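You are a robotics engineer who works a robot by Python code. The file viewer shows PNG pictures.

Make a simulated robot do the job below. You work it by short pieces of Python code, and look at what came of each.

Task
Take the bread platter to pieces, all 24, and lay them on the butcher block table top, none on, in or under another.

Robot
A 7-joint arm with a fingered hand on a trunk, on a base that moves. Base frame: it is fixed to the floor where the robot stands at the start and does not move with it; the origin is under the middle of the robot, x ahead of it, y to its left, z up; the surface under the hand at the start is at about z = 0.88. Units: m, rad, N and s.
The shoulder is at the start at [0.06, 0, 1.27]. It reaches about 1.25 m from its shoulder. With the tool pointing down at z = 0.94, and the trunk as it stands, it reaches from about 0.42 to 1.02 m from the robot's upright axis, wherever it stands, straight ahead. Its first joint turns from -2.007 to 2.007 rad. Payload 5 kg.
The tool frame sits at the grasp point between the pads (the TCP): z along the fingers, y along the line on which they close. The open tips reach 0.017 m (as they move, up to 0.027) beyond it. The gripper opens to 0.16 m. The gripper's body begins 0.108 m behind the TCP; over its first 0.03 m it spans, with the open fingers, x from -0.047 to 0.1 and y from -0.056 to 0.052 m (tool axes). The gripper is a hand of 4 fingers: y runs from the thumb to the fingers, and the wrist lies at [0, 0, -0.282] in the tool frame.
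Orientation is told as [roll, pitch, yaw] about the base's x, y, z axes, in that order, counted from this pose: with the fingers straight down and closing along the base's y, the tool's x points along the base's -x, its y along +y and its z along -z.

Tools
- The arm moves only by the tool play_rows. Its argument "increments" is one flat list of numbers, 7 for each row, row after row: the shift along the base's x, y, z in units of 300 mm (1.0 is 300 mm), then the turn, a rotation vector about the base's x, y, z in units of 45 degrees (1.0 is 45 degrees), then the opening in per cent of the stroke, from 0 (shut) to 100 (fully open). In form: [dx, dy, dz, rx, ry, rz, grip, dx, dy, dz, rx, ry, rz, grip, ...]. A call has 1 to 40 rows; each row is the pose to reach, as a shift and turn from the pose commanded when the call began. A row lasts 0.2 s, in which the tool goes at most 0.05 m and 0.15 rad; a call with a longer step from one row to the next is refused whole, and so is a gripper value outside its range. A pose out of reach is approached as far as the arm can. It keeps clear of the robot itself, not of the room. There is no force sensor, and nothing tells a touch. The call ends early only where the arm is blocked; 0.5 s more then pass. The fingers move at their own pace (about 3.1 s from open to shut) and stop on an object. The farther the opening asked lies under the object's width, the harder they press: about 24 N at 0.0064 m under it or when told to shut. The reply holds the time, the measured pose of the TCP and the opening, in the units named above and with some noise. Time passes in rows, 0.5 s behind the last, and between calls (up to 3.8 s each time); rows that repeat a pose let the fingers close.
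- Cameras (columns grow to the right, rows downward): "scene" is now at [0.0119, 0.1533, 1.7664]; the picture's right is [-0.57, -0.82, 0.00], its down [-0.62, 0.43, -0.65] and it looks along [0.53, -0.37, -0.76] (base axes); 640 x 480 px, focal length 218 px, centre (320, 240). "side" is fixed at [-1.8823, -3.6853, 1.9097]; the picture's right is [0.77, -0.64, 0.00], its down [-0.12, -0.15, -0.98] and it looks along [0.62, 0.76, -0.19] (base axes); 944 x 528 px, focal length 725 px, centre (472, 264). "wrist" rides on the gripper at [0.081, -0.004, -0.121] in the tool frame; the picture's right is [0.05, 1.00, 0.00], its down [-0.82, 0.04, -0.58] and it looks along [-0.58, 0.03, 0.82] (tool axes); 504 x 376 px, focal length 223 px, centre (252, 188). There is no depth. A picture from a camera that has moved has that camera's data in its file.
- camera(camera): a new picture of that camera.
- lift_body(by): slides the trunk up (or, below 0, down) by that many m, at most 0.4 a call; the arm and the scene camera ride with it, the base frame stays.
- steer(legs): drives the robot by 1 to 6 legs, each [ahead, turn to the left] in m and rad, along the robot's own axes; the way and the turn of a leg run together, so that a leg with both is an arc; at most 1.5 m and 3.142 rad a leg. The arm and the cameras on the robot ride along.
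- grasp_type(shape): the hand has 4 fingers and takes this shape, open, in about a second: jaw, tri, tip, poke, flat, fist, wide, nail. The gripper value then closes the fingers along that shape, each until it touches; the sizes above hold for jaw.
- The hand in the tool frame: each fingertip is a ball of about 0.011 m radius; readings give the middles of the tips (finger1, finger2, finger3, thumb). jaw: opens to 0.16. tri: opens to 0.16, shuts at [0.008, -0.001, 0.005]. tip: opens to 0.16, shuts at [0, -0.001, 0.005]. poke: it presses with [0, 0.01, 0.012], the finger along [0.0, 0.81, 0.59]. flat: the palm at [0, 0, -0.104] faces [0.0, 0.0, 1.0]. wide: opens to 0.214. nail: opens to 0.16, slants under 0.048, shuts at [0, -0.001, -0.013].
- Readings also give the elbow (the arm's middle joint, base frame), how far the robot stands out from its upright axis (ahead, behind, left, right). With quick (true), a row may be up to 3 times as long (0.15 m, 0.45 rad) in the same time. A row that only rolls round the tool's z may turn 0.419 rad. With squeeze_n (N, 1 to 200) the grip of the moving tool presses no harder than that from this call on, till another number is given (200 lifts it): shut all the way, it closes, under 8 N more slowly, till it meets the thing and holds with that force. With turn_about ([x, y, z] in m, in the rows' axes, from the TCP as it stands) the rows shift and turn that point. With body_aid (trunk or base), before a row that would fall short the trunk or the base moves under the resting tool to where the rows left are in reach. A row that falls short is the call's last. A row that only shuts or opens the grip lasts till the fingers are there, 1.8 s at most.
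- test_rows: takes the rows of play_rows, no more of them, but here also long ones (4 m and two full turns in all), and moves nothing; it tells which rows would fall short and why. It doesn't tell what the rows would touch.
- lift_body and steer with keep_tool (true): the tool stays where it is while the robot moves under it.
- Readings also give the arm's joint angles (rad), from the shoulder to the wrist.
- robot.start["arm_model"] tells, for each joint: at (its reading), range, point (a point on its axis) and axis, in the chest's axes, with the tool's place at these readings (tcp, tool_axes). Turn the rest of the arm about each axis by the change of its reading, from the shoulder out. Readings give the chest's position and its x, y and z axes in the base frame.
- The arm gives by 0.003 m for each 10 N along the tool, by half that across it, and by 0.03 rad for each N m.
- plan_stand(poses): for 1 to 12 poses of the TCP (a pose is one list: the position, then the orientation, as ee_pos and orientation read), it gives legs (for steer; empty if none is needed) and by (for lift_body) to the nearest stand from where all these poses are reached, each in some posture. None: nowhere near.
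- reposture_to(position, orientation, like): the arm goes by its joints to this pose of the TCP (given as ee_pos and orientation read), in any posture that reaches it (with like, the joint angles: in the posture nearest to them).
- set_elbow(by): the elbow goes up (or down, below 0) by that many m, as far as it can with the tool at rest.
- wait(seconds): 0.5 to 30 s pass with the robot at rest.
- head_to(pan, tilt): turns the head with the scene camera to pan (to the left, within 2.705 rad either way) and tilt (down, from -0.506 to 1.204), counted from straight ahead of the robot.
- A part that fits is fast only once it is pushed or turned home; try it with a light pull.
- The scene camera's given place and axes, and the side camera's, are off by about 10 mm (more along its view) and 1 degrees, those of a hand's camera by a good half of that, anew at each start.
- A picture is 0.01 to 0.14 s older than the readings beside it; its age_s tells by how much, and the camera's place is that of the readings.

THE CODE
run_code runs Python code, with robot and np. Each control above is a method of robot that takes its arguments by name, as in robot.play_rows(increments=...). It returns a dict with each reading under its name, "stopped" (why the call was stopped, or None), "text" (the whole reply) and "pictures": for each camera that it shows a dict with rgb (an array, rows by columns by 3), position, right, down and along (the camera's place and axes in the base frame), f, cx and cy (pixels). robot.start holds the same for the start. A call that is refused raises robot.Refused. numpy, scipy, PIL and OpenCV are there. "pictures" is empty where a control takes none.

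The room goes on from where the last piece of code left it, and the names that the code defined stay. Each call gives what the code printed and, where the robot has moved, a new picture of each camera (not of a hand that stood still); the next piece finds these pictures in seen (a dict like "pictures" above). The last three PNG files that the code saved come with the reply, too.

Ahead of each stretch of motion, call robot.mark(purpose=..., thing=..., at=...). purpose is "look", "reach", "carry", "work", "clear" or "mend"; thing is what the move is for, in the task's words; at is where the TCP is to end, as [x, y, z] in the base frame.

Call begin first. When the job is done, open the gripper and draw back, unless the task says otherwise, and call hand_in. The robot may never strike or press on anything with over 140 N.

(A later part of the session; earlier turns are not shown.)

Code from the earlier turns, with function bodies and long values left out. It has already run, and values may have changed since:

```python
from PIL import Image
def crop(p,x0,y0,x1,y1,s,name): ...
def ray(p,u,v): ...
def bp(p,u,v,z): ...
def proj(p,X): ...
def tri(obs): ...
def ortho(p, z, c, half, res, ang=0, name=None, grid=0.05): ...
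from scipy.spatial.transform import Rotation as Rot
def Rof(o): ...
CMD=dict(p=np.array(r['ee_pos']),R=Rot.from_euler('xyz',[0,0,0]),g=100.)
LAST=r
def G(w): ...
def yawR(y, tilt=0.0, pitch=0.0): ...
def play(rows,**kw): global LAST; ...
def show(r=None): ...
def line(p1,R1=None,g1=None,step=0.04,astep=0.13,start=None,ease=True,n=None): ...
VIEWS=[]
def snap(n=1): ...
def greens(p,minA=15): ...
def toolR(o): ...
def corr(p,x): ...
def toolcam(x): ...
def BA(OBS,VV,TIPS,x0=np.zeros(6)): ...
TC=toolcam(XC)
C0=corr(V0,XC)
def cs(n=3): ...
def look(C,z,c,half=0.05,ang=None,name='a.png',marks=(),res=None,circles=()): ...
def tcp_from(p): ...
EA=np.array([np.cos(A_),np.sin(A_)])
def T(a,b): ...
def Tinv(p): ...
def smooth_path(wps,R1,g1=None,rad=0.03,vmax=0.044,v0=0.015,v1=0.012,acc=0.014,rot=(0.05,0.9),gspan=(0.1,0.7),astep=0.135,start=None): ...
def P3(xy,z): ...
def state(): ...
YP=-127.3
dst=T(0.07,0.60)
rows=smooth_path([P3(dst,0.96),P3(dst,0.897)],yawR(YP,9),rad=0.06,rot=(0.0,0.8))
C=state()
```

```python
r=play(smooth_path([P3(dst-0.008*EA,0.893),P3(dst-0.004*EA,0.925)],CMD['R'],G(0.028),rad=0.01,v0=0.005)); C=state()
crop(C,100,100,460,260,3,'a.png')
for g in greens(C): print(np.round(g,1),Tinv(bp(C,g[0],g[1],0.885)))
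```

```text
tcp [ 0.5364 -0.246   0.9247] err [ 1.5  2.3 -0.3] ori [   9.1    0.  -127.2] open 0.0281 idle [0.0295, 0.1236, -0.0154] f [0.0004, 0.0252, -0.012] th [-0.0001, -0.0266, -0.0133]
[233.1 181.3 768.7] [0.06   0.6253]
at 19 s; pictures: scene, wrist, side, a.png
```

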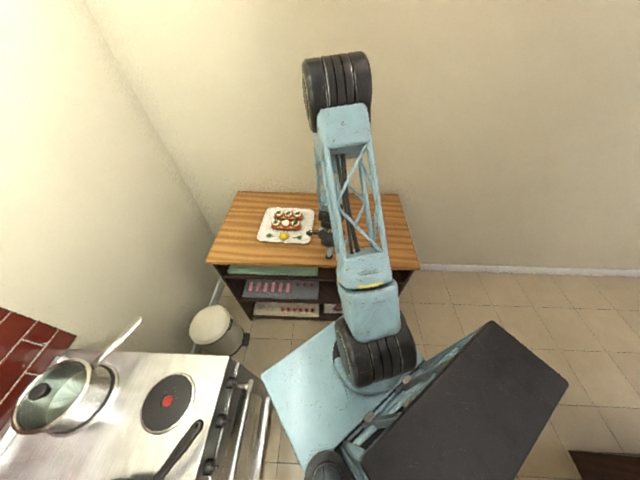

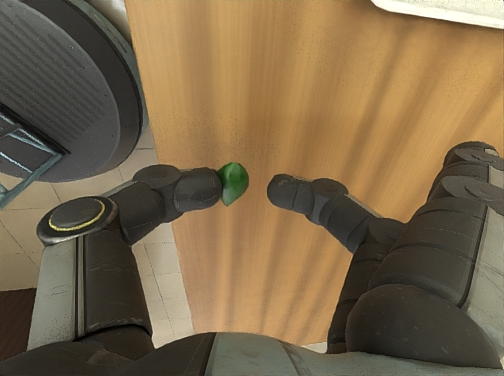

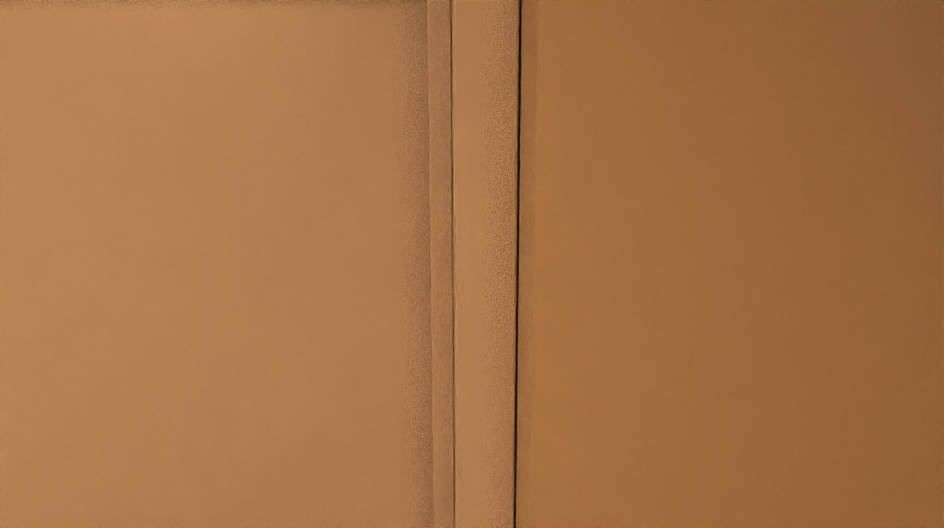

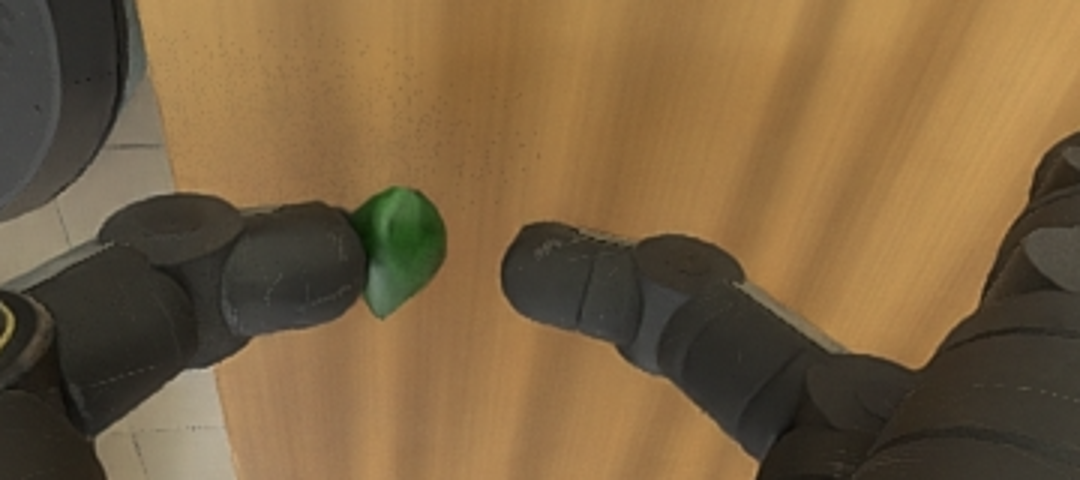

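```python
d2=T(0.085,0.60)
robot.mark(purpose="mend",thing="basil leaf",at=[*T(0.073,0.6),0.882])
r=play(smooth_path([P3(d2,0.895),P3(d2,0.8825)],yawR(YP,-1),G(0.028),rad=0.015,v1=0.004,acc=0.005,rot=(0,0.7))); C=state()
crop(C,100,100,460,260,3,'a.png')
r=play(line(P3(T(0.073,0.6),0.8822),step=0.005,ease=False)); C=state()
crop(C,100,100,460,260,3,'b.png')
```

```text
tcp [ 0.5512 -0.2597  0.8819] err [ 1.1  0.  -0.6] ori [  -0.8   -0.1 -127.3] open 0.0285 idle [0.0295, 0.1236, -0.0154] f [0.0004, 0.0252, -0.012] th [0.0, -0.0268, -0.0142]
tcp [ 0.5419 -0.2512  0.8808] err [ 1.5  1.3 -1.4] ori [  -0.8    0.  -127.1] open 0.0284 idle [0.0295, 0.1236, -0.0154] f [0.0004, 0.0252, -0.012] th [0.0, -0.0277, -0.0129]
at 21 s; pictures: scene, wrist, side, a.png, b.png
```

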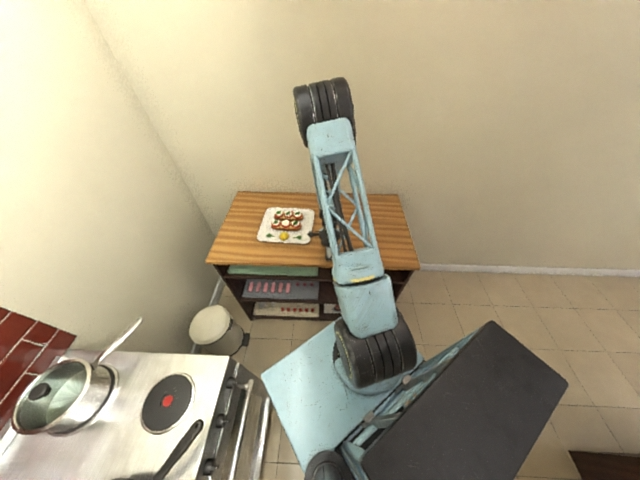

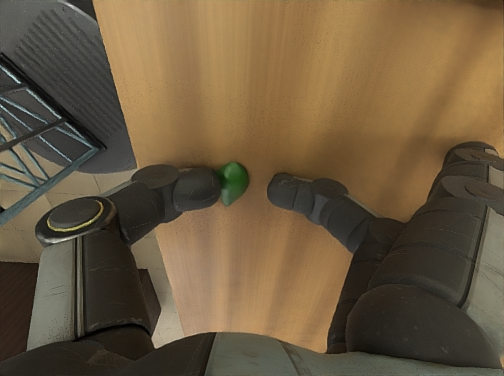

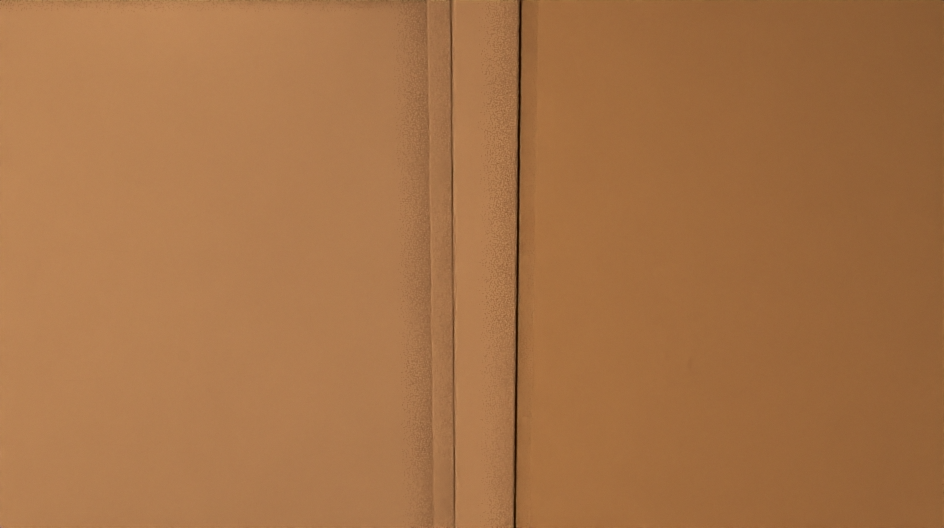

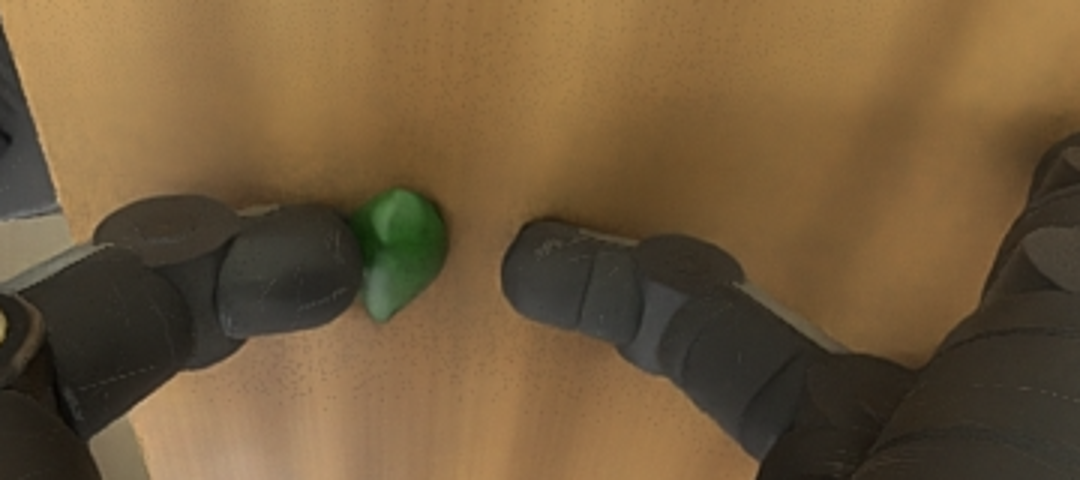

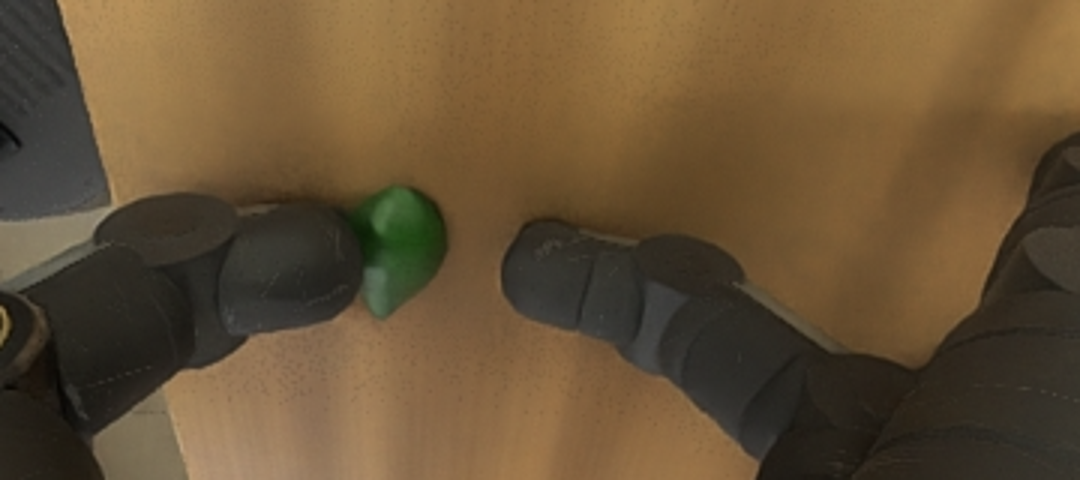

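```python
C=cs(8)
im=C['rgb'][150:220,190:290].astype(float); im=(np.clip(im/200,0,1)**0.7*255).astype(np.uint8)
Image.fromarray(im).resize((1200,840),Image.LANCZOS).save('a.png')
print(LAST['text'])
```

```text
time: 20.8
ee_pos: [0.5406, -0.2517, 0.8808]
orientation: [-0.015, 0.0, -2.222]
opening: 0.0284
shape: nail
fingertips: [[0.0295, 0.1236, -0.0154], [0.0004, 0.0252, -0.012], [-0.0309, 0.1238, -0.0146], [0.0, -0.0277, -0.0129]]
joint angles: [0.316, 0.791, -0.197, 2.091, 0.471, 0.316, -0.258]
elbow: [0.4248, -0.1288, 1.5886]
joints allow a turn about the tool's z of: [3.84, -4.189]
trunk travel left (down, up): [-0.625, 0.365]
robot x, y, heading: [0.0021, 0.0004, 0.002]
stands out: [0.676, 0.31, 0.35, 0.369]
chest position: [0.0006, -0.0005, 1.2699]
chest axes: [[1.0, 0.0, 0.0], [0.0, 1.0, 0.0], [0.0, 0.0, 1.0]]
head pan, tilt: [-0.607, 0.86]
at 21 s; pictures: a.png
```

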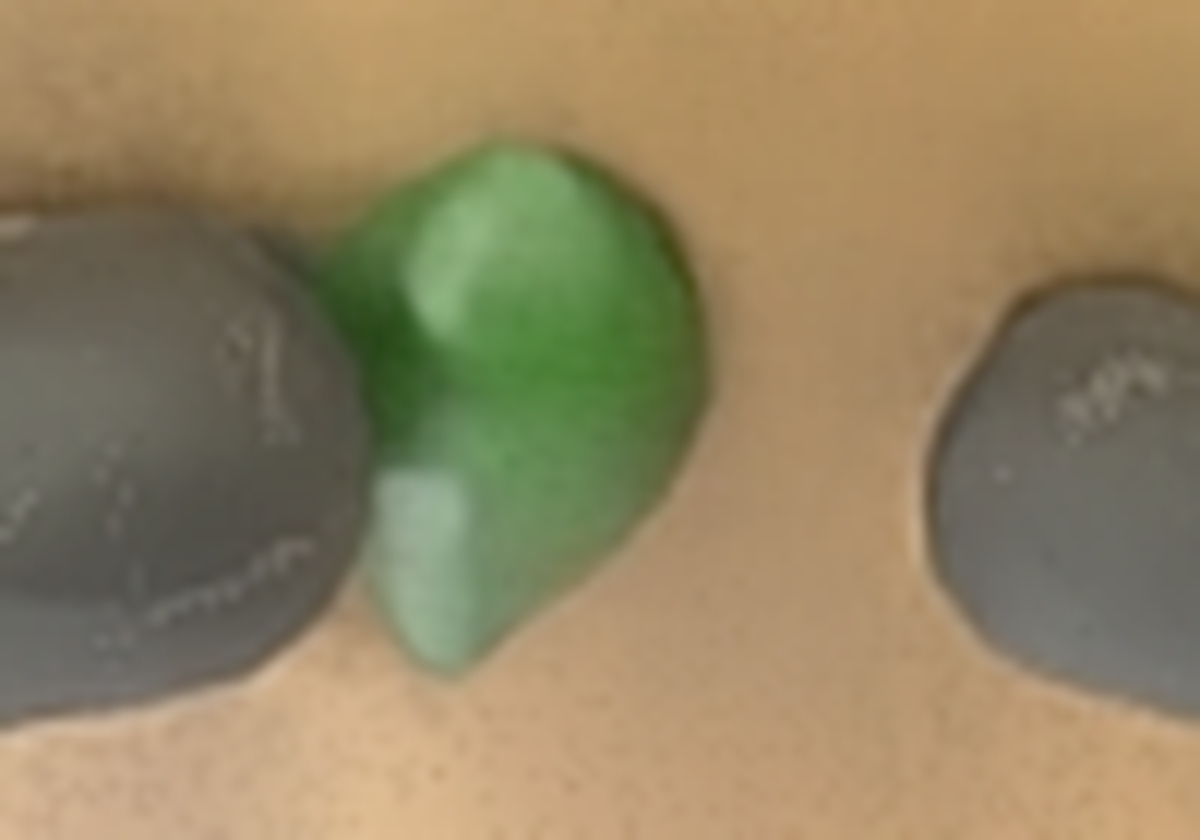

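```python
r=play(line(P3(T(0.073,0.6),0.8785),step=0.005,ease=False)); C=state()
crop(C,100,100,460,260,3,'a.png')
r=play(line(P3(T(0.069,0.6),0.8785),g1=G(0.04),n=2,ease=False)); C=state()
crop(C,100,100,460,260,3,'b.png')
```

```text
tcp [ 0.5415 -0.252   0.8789] err [1.  0.5 0.4] ori [  -0.7   -0.1 -127.2] open 0.029 idle [0.0295, 0.1236, -0.0154] f [-0.0006, 0.0241, -0.0114] th [0.0001, -0.0271, -0.0145]
tcp [ 0.5382 -0.2489  0.878 ] err [ 0.9  1.2 -0.5] ori [  -0.8    0.  -127.2] open 0.0397 idle [0.0295, 0.1236, -0.0154] f [0.0006, 0.0311, -0.0132] th [-0.0001, -0.0337, -0.0143]
at 22 s; pictures: scene, wrist, side, a.png, b.png
```

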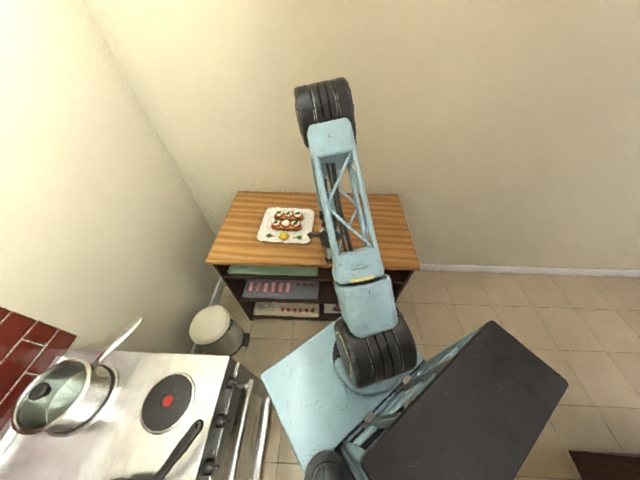

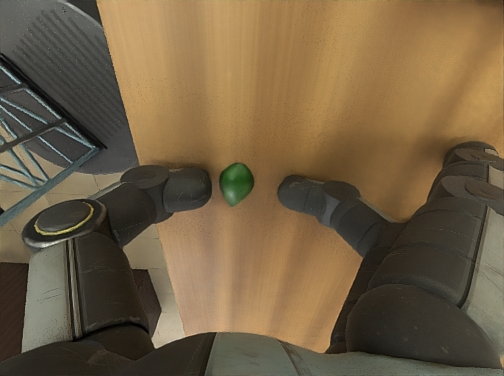

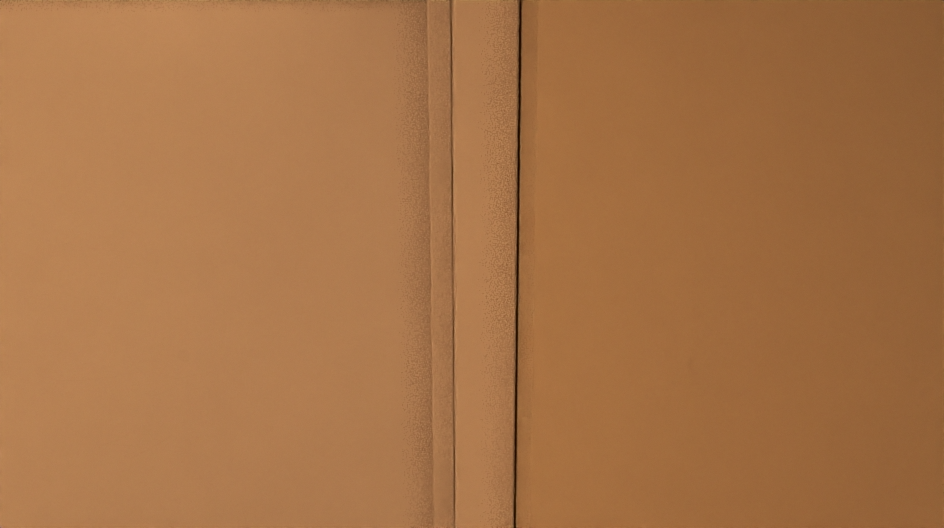

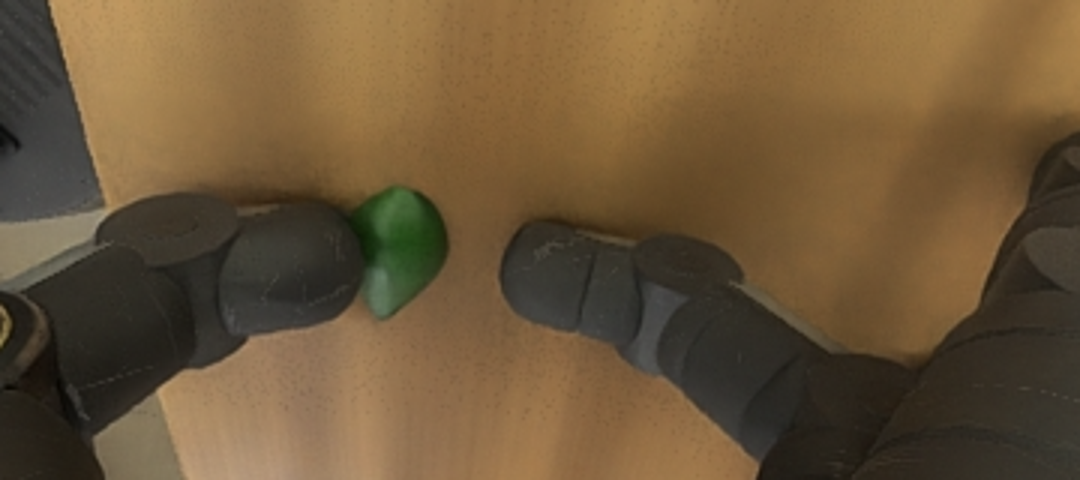

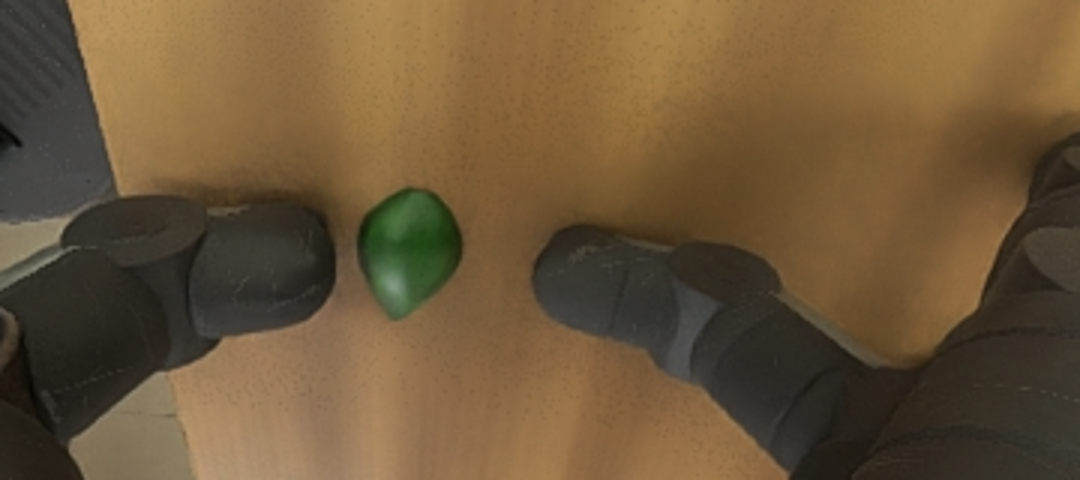

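```python
for nm,(u,v) in dict(th=(145,176),f=(341.7,189.3)).items():
    d=ray(TC,u,v)
    for x in (0.010,0.013): print(nm,TC['position']+d*(x-TC['position'][0])/d[0])
def ydir(yaw): a=np.radians(yaw); return np.array([-np.sin(a),np.cos(a)])
def xdir(yaw): a=np.radians(yaw); return np.array([np.cos(a),np.sin(a)])   # away from the camera
def aim(c,yaw,back=0.0): return np.asarray(c[:2])+0.0012*ydir(yaw)-back*xdir(yaw)
def goto_over(xy,z,yaw,w,zc=0.962,tilt=0):
    p0=CMD['p']
    rows=smooth_path([P3(p0,zc),P3(xy,zc),P3(xy,z)],yawR(yaw,tilt),G(w),rad=0.045,rot=(0.08,0.85),gspan=(0.15,0.6),v1=0.010)
    return play(rows)
def leaf_at(C,xy,z=0.930):
    gs=[(bp(C,g[0],g[1],z)[:2],g) for g in greens(C)]
    gs.sort(key=lambda a:np.linalg.norm(a[0]-xy)); return gs[0]
L={'l1':(0.8492,-0.1193),'l3':(0.7803,-0.2022),'l4':(0.9072,-0.1673),'l5':(0.8726,-0.2089),'l6':(0.8381,-0.2503)}
xy=aim(L['l4'],-65,0.002)
robot.mark(purpose="reach",thing="basil leaf",at=[*xy,0.926])
goto_over(xy,0.940,-65,0.022); C=state(); print(leaf_at(C,L['l4']))
look(C,0.929,L['l4'],half=0.07,marks=[tcp_from(VIEWS[-1])[0]]);
```

```text
th [ 0.01   -0.0578 -0.0188]
th [ 0.013  -0.0553 -0.0234]
f [ 0.01    0.0538 -0.0221]
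f [ 0.013   0.0515 -0.0265]
tcp [ 0.9086 -0.1646  0.94  ] err [ 1.2  0.4 -0. ] ori [  0.1   0.1 -65.1] open 0.0222 idle [0.0305, 0.1236, -0.0127] f [-0.0005, 0.0208, -0.0125] th [0.0002, -0.0248, -0.0139]
(array([ 0.9069, -0.1661]), (np.float64(244.21624671831978), np.float64(171.48407984888263), 976.0625))
at 25 s; pictures: scene, wrist, side, a.png
```

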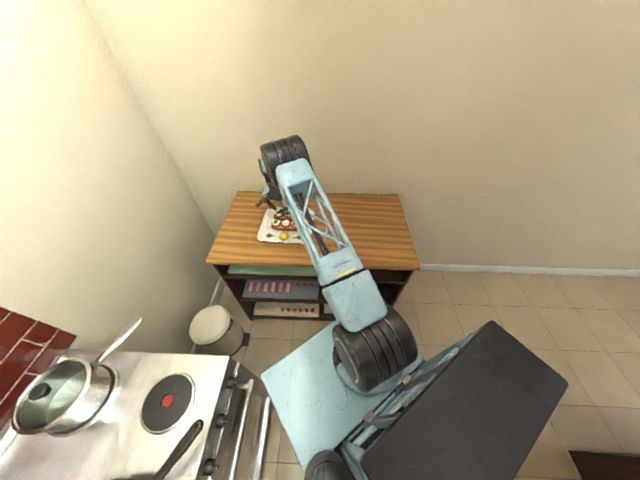

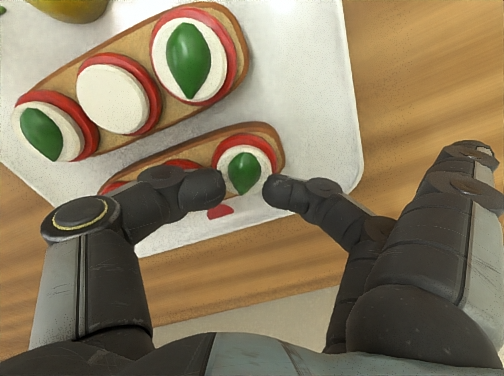

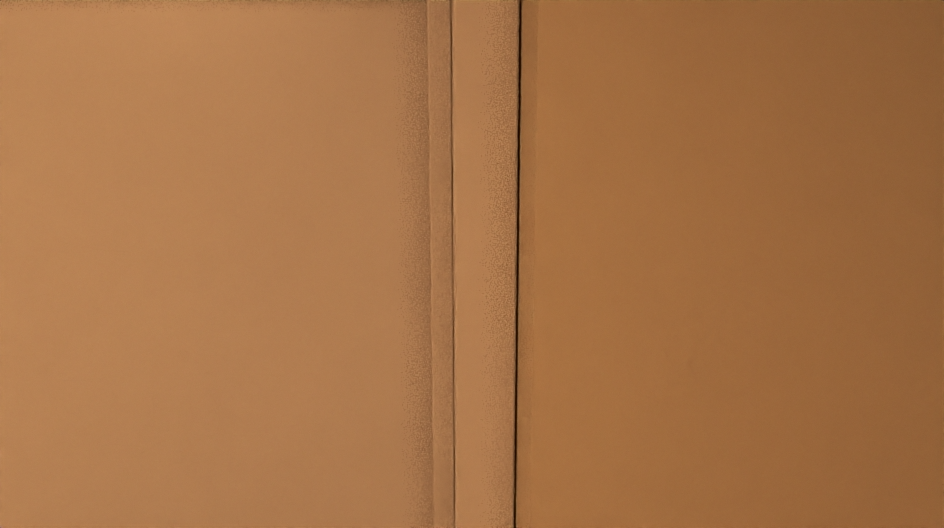

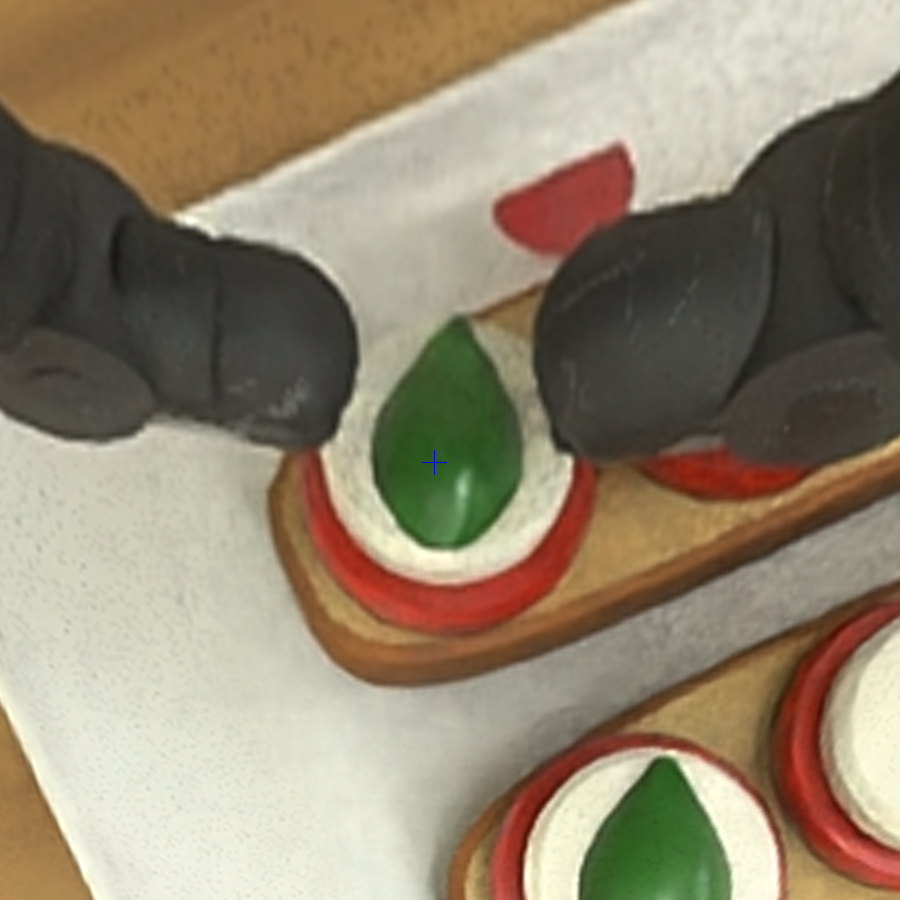

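```python
def pick(xy,z,sq,lift=0.03,sq2=None,w=None):
    p=P3(xy,z); d=CMD['p'][2]-z
    rows=[(CMD['p']+(p-CMD['p'])*s,CMD['R'],CMD['g']) for s in ((0.55,0.87,1) if d>0.008 else (0.7,1))]
    rows+=[(p,CMD['R'],0)]
    play(rows,squeeze_n=sq); C=state(); crop(C,100,100,460,260,3,'a.png')
    if lift:
        play(line(p+[0,0,lift],step=0.008,ease=False),squeeze_n=sq2 or sq); C=state(); crop(C,100,100,460,260,3,'b.png')
    return C
C=pick(CMD['p'][:2],0.9255,3,lift=0.024,sq2=2)
```

```text
tcp [ 0.9079 -0.1649  0.9286] err [0.5 0.1 3.1] ori [  0.4  -0.1 -65.2] open 0.0164 idle [0.0296, 0.1218, -0.0123] f [-0.0002, 0.0178, -0.0121] th [0.0001, -0.0205, -0.0142]
tcp [ 0.9084 -0.1642  0.9492] err [ 1.   0.7 -0.3] ori [  0.2  -0.  -65.1] open 0.0164 idle [0.0295, 0.1147, -0.0064] f [-0.0002, 0.0178, -0.0121] th [0.0002, -0.0221, -0.0137]
at 28 s; pictures: scene, wrist, side, a.png, b.png
```

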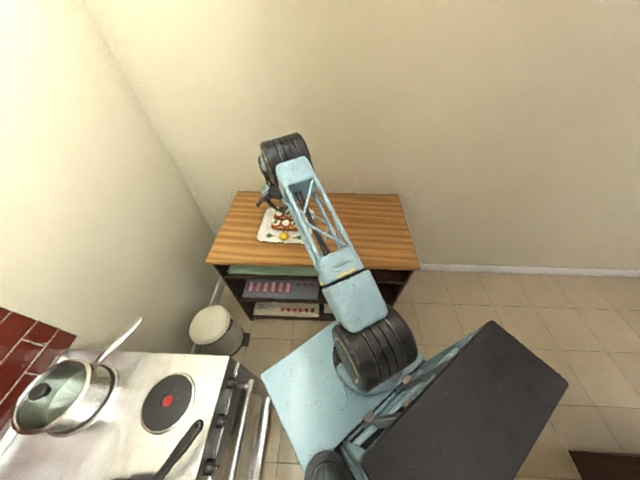

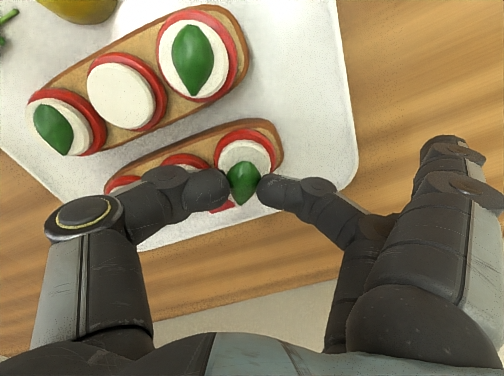

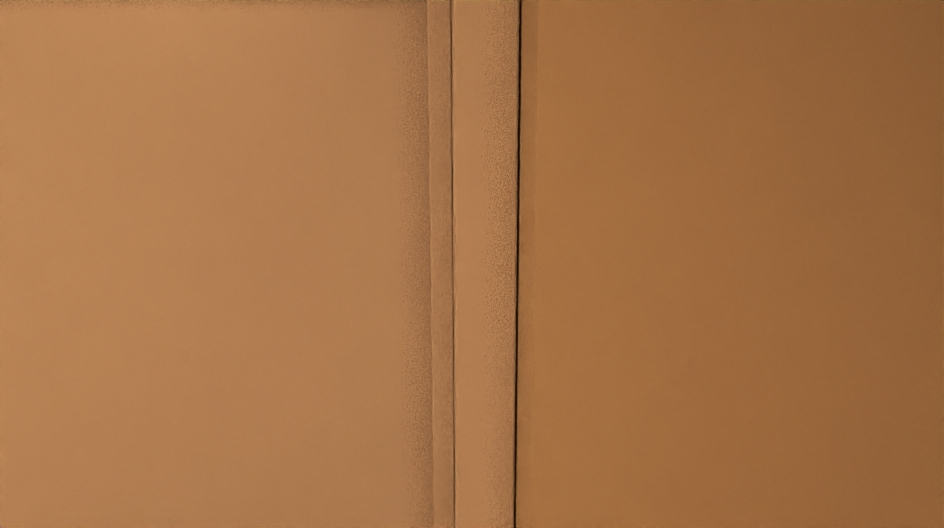

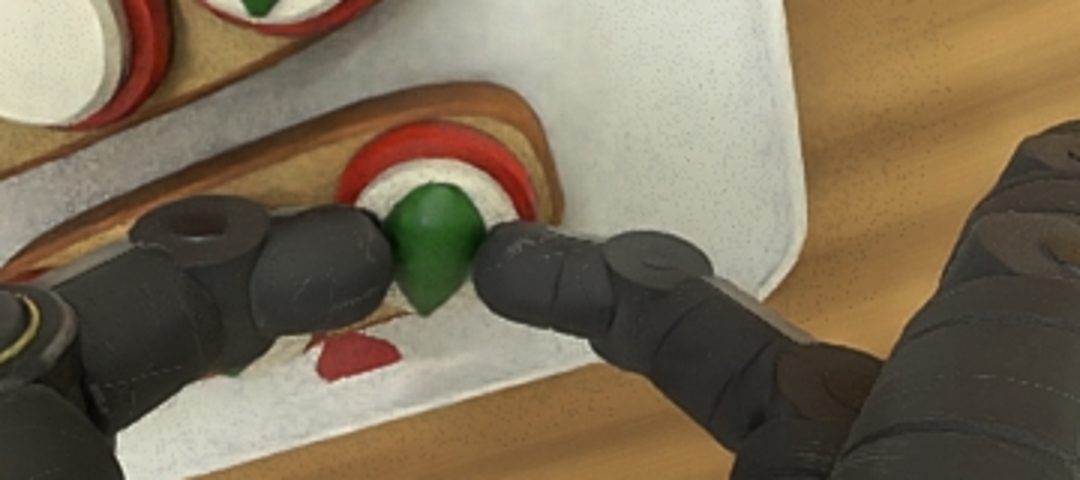

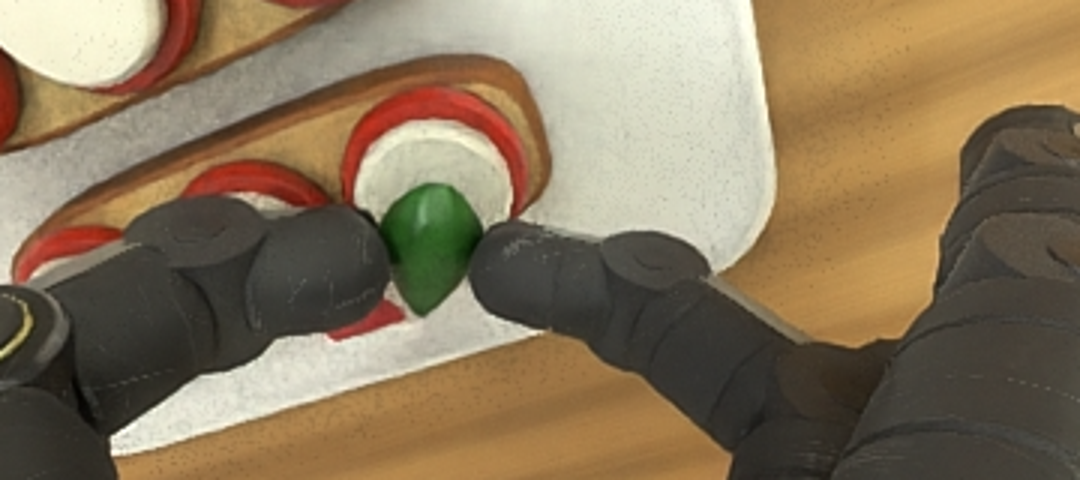

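```python
COL=[0.60,0.67,0.74,0.81,0.88,0.95]
def carry(xy,z,yaw,tilt,thing,zc=0.96,rot=(0.05,0.8),rad=0.05,**kw):
    robot.mark(purpose="carry",thing=thing,at=[*xy,z])
    p0=CMD['p']
    rows=smooth_path([P3(p0,max(zc,p0[2])),P3(xy,max(zc,p0[2])),P3(xy,z)],yawR(yaw,tilt),rad=rad,rot=rot,v1=0.003,acc=0.011)
    return play(rows,**kw)
def release(w,z,thing,tilt=0.5):
    p=CMD['p'].copy(); yaw=np.degrees(CMD['R'].as_euler('xyz')[2]); t0=np.degrees(CMD['R'].as_euler('xyz')[0])
    robot.mark(purpose="clear",thing=thing,at=[p[0],p[1],z])
    return play([(p,CMD['R'],G(w)),(P3(p,z),yawR(yaw,tilt),G(w))])
dst=T(0.07,COL[1])
carry(dst,0.8803,YP,3,"basil leaf"); C=state(); crop(C,100,100,460,260,3,'a.png')
release(0.034,0.879,"basil leaf"); C=state(); crop(C,100,100,460,260,3,'b.png')
```

```text
tcp [ 0.4965 -0.3062  0.88  ] err [ 0.8  0.2 -0.3] ori [   3.     0.  -127.1] open 0.0165 idle [0.0295, 0.1147, -0.0064] f [-0.0002, 0.0178, -0.0121] th [0.0005, -0.0215, -0.0147]
tcp [ 0.4966 -0.3045  0.879 ] err [1.  1.9 0. ] ori [   0.3    0.1 -127.1] open 0.0363 idle [0.0302, 0.1239, -0.0139] f [0.0, 0.0269, -0.0113] th [-0.0006, -0.0343, -0.0137]
at 33 s; pictures: scene, wrist, side, a.png, b.png
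```

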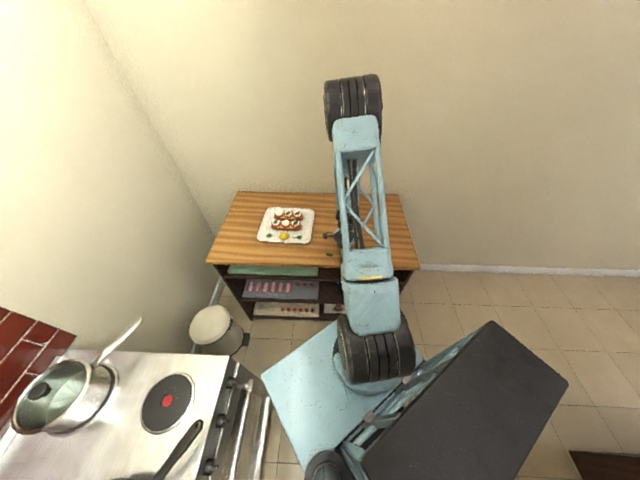

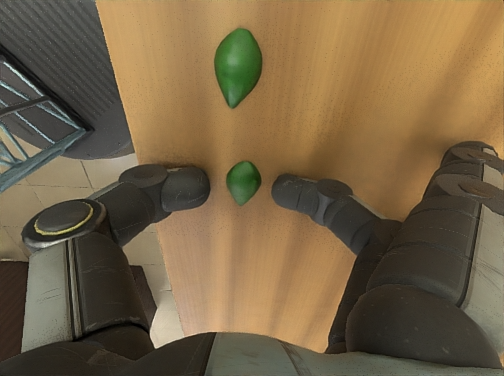

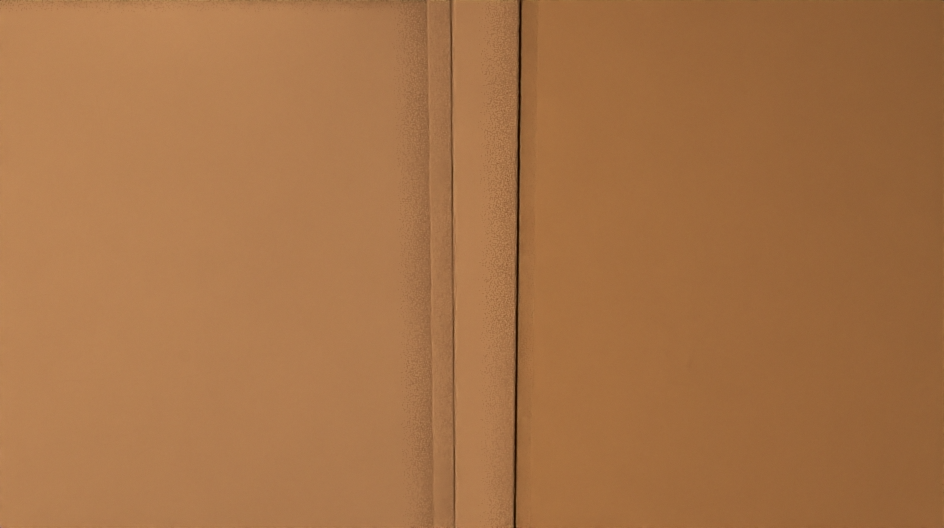

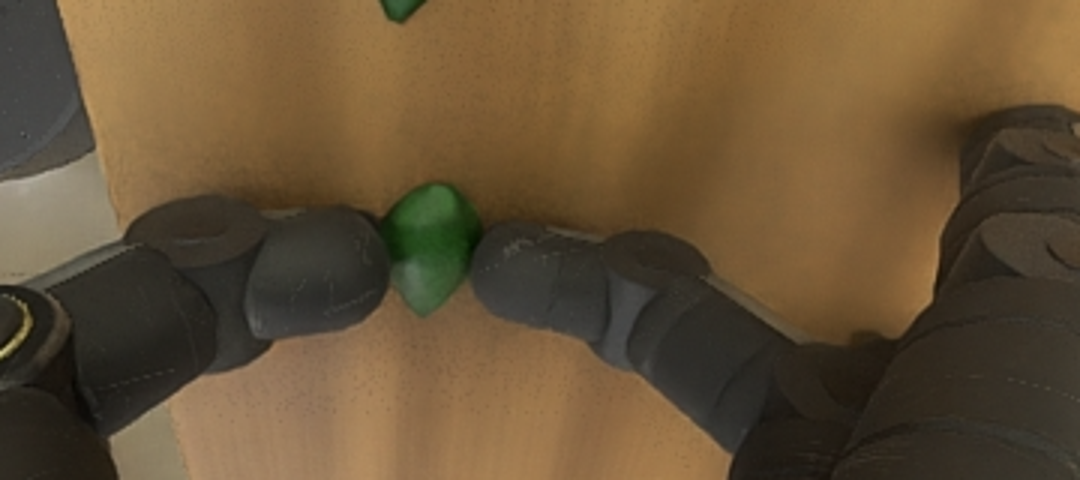

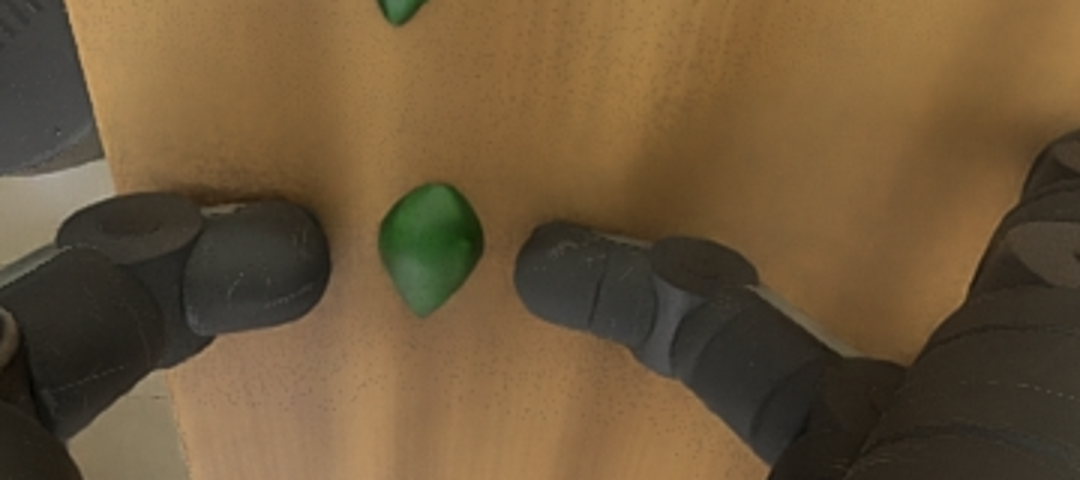

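```python
def strip(names,out='a.png'):
    ims=[np.array(Image.open(n)) for n in names]; Image.fromarray(np.vstack(ims)).save(out)
FR=[]
def fr(C): FR.append(np.array(Image.fromarray(C['rgb'][110:250,110:400]).resize((725,350),Image.BICUBIC)))
def flush(name='a.png'):
    global FR
    while len(FR)%2: FR.append(np.zeros_like(FR[0]))
    Image.fromarray(np.vstack([np.hstack(FR[i:i+2]) for i in range(0,len(FR),2)])).save(name); FR=[]
def pick(xy,z,sq,lift=0.024,sq2=None):
    p=P3(xy,z); d=CMD['p'][2]-z
    rows=[(P3(xy,CMD['p'][2]-d*s),CMD['R'],CMD['g']) for s in ((0.5,0.85,1) if d>0.008 else (0.7,1))]
    rows+=[(p,CMD['R'],0)]
    play(rows,squeeze_n=sq); C=state(); fr(C)
    return C
def lift(h,thing,to,sq=None):
    robot.mark(purpose="carry",thing=thing,at=[float(x) for x in to])
    kw={} if sq is None else dict(squeeze_n=sq)
    play(line(CMD['p']+[0,0,h],step=0.008,ease=False),**kw); C=state(); fr(C); return C
def held_leaf(C):
    return any(abs(g[0]-243)<10 and abs(g[1]-182)<10 and g[2]>650 for g in greens(C))
def do_leaf(n,dst,z=0.9262):
    xy=aim(L[n],-65,0.002)
    robot.mark(purpose="reach",thing="basil leaf",at=[*xy,z])
    goto_over(xy,0.940,-65,0.022); C=state(); fr(C)
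    c,g=leaf_at(C,L[n]); t=tcp_from(VIEWS[-1])[0]
    d=aim(c,-65,0.002)-t[:2]; print('leaf',c,g,'shift',d*1000)
    assert np.linalg.norm(d)<0.005 and 800<g[2]<1100
    pick(CMD['p'][:2]+(d if np.linalg.norm(d)>0.001 else 0),z,3)
    C=lift(0.024,"basil leaf",[*dst,0.88],2)
    assert held_leaf(C) and LAST['opening']>0.01
    carry(dst,0.8803,YP,3,"basil leaf"); C=state()
    release(0.034,0.879,"basil leaf"); C=state(); fr(C); print([np.round(g,0) for g in greens(C)])
try: do_leaf('l5',T(0.07,COL[2]))
finally: flush()
```

```text
tcp [ 0.8731 -0.2055  0.9397] err [ 0.2  1.1 -0.3] ori [ -0.1  -0.1 -65.3] open 0.0225 idle [0.0297, 0.1253, -0.0146] f [-0.0003, 0.0216, -0.0122] th [0.0002, -0.0239, -0.0141]
leaf [ 0.8722 -0.207 ] (np.float64(245.33417674229045), np.float64(172.16179866865915), 920.125) shift [-0.6357  0.7772]
tcp [ 0.8724 -0.2054  0.9268] err [0.2 0.4 0.6] ori [  0.   -0.2 -65.2] open 0.0173 idle [0.0299, 0.1218, -0.0117] f [-0.0011, 0.0189, -0.0122] th [-0.001, -0.0202, -0.0137]
tcp [ 0.8724 -0.2055  0.9505] err [0.2 0.3 0.3] ori [ -0.   -0.1 -65.2] open 0.0155 idle [0.0295, 0.1132, -0.0057] f [0.0003, 0.0183, -0.0123] th [-0.001, -0.0202, -0.0137]
tcp [ 0.4542 -0.3608  0.8803] err [1.  1.3 0. ] ori [   3.    -0.  -127.3] open 0.0155 idle [0.0295, 0.1132, -0.0057] f [0.0003, 0.0183, -0.0123] th [-0.001, -0.0202, -0.0137]
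tcp [ 0.4527 -0.3605  0.8795] err [-0.5  1.6  0.5] ori [   0.6    0.  -127.3] open 0.0344 idle [0.0305, 0.1253, -0.015] f [0.0002, 0.0273, -0.0121] th [0.0003, -0.0301, -0.0131]
[array([ 250.,   62., 2548.]), array([244., 182., 935.])]
at 44 s; pictures: scene, wrist, side, a.png
```

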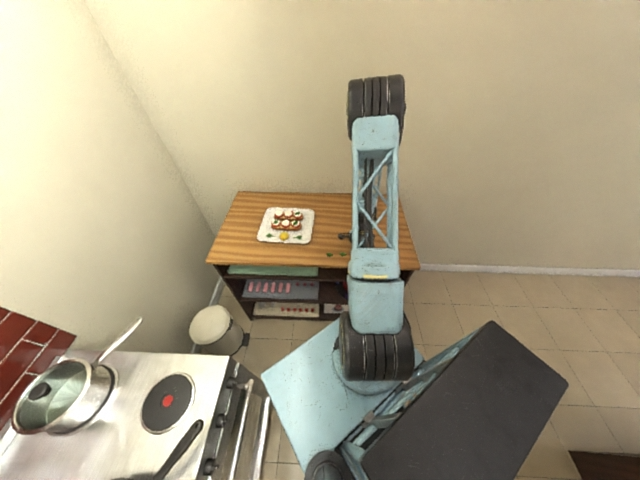

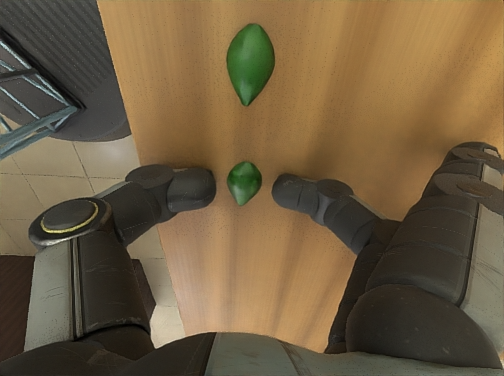

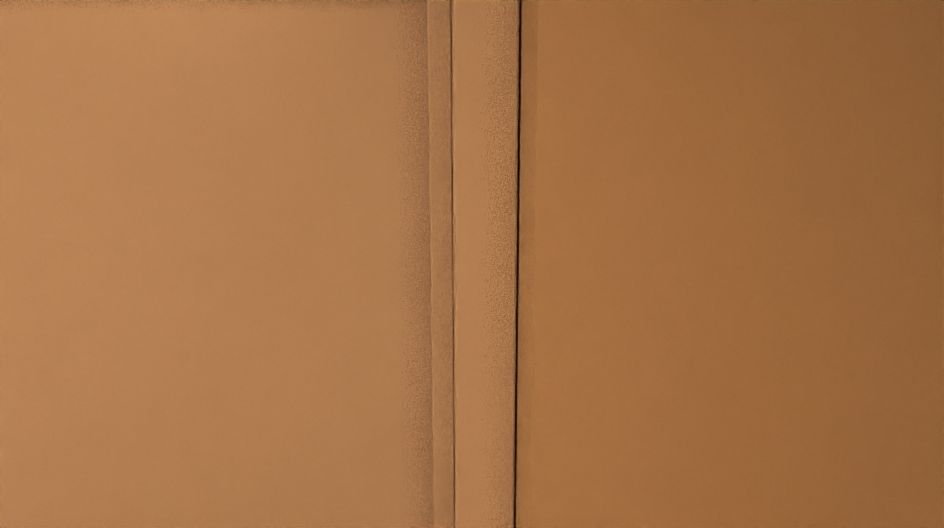

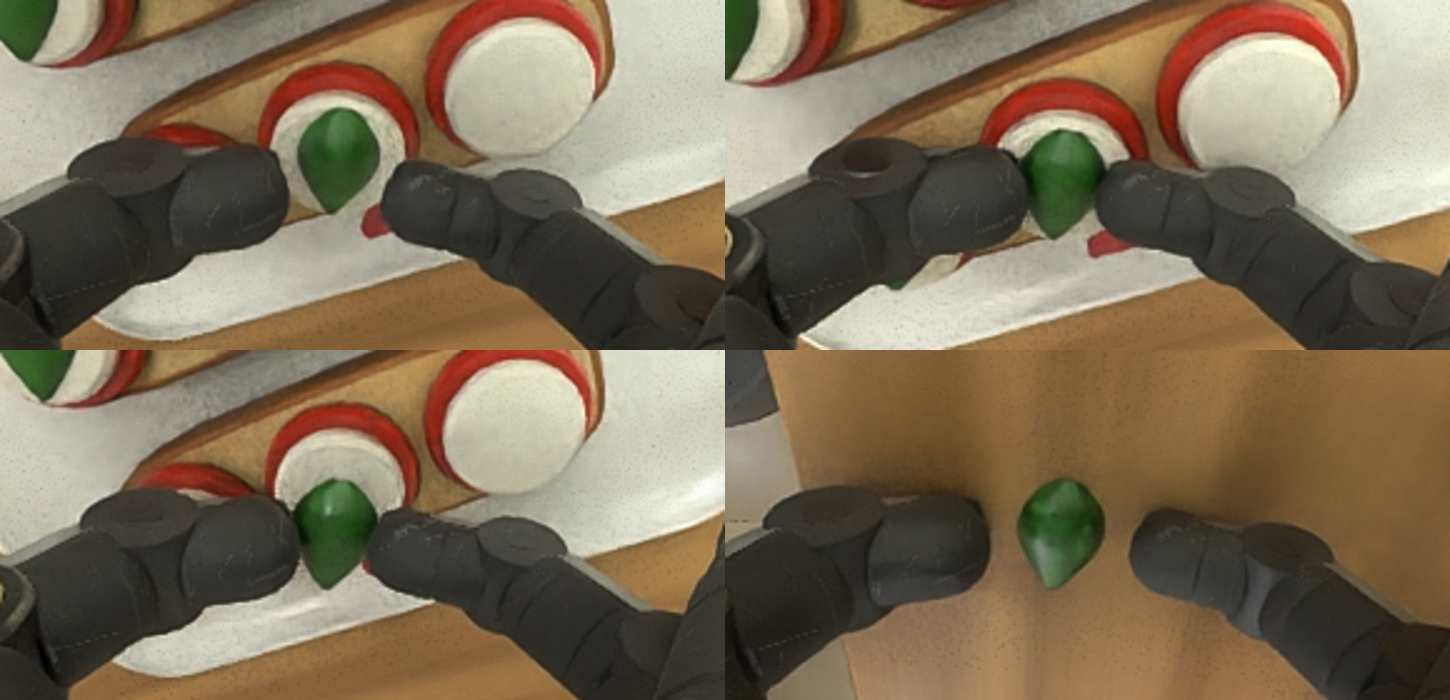

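```python
try: do_leaf('l1',T(0.07,COL[3]))
finally: flush()
```

```text
tcp [ 0.8521 -0.1156  0.9392] err [ 2.7  1.4 -0.8] ori [  0.1   0.1 -64.7] open 0.0223 idle [0.0301, 0.1239, -0.0139] f [-0.0003, 0.0208, -0.0123] th [-0.0004, -0.0242, -0.0134]
leaf [ 0.8498 -0.1173] (np.float64(243.25325113583986), np.float64(171.83993711727135), 949.1875) shift [-2.1249  0.6112]
tcp [ 0.849  -0.1154  0.9273] err [1.7 0.9 1.1] ori [  0.3  -0.  -64.8] open 0.0155 idle [0.0301, 0.1239, -0.0139] f [0.0002, 0.019, -0.0111] th [-0.001, -0.0197, -0.0135]
tcp [ 0.848  -0.1173  0.95  ] err [ 0.7 -0.9 -0.2] ori [  0.2  -0.2 -64.9] open 0.0171 idle [0.0301, 0.1157, -0.0074] f [0.0003, 0.0179, -0.0124] th [-0.0003, -0.0207, -0.0138]
tcp [ 0.4122 -0.4186  0.8806] err [ 1.4 -0.8  0.3] ori [   2.9   -0.  -127. ] open 0.0172 idle [0.0301, 0.1157, -0.0074] f [0.0003, 0.0179, -0.0124] th [-0.0003, -0.0207, -0.0138]
tcp [ 0.4122 -0.4176  0.8788] err [ 1.4  0.1 -0.2] ori [   0.3    0.1 -127.2] open 0.0359 idle [0.0299, 0.1216, -0.0116] f [-0.0005, 0.0263, -0.012] th [0.0, -0.033, -0.0142]
[array([ 248.,   63., 2557.]), array([243., 184., 919.])]
at 56 s; pictures: scene, wrist, side, a.png
```

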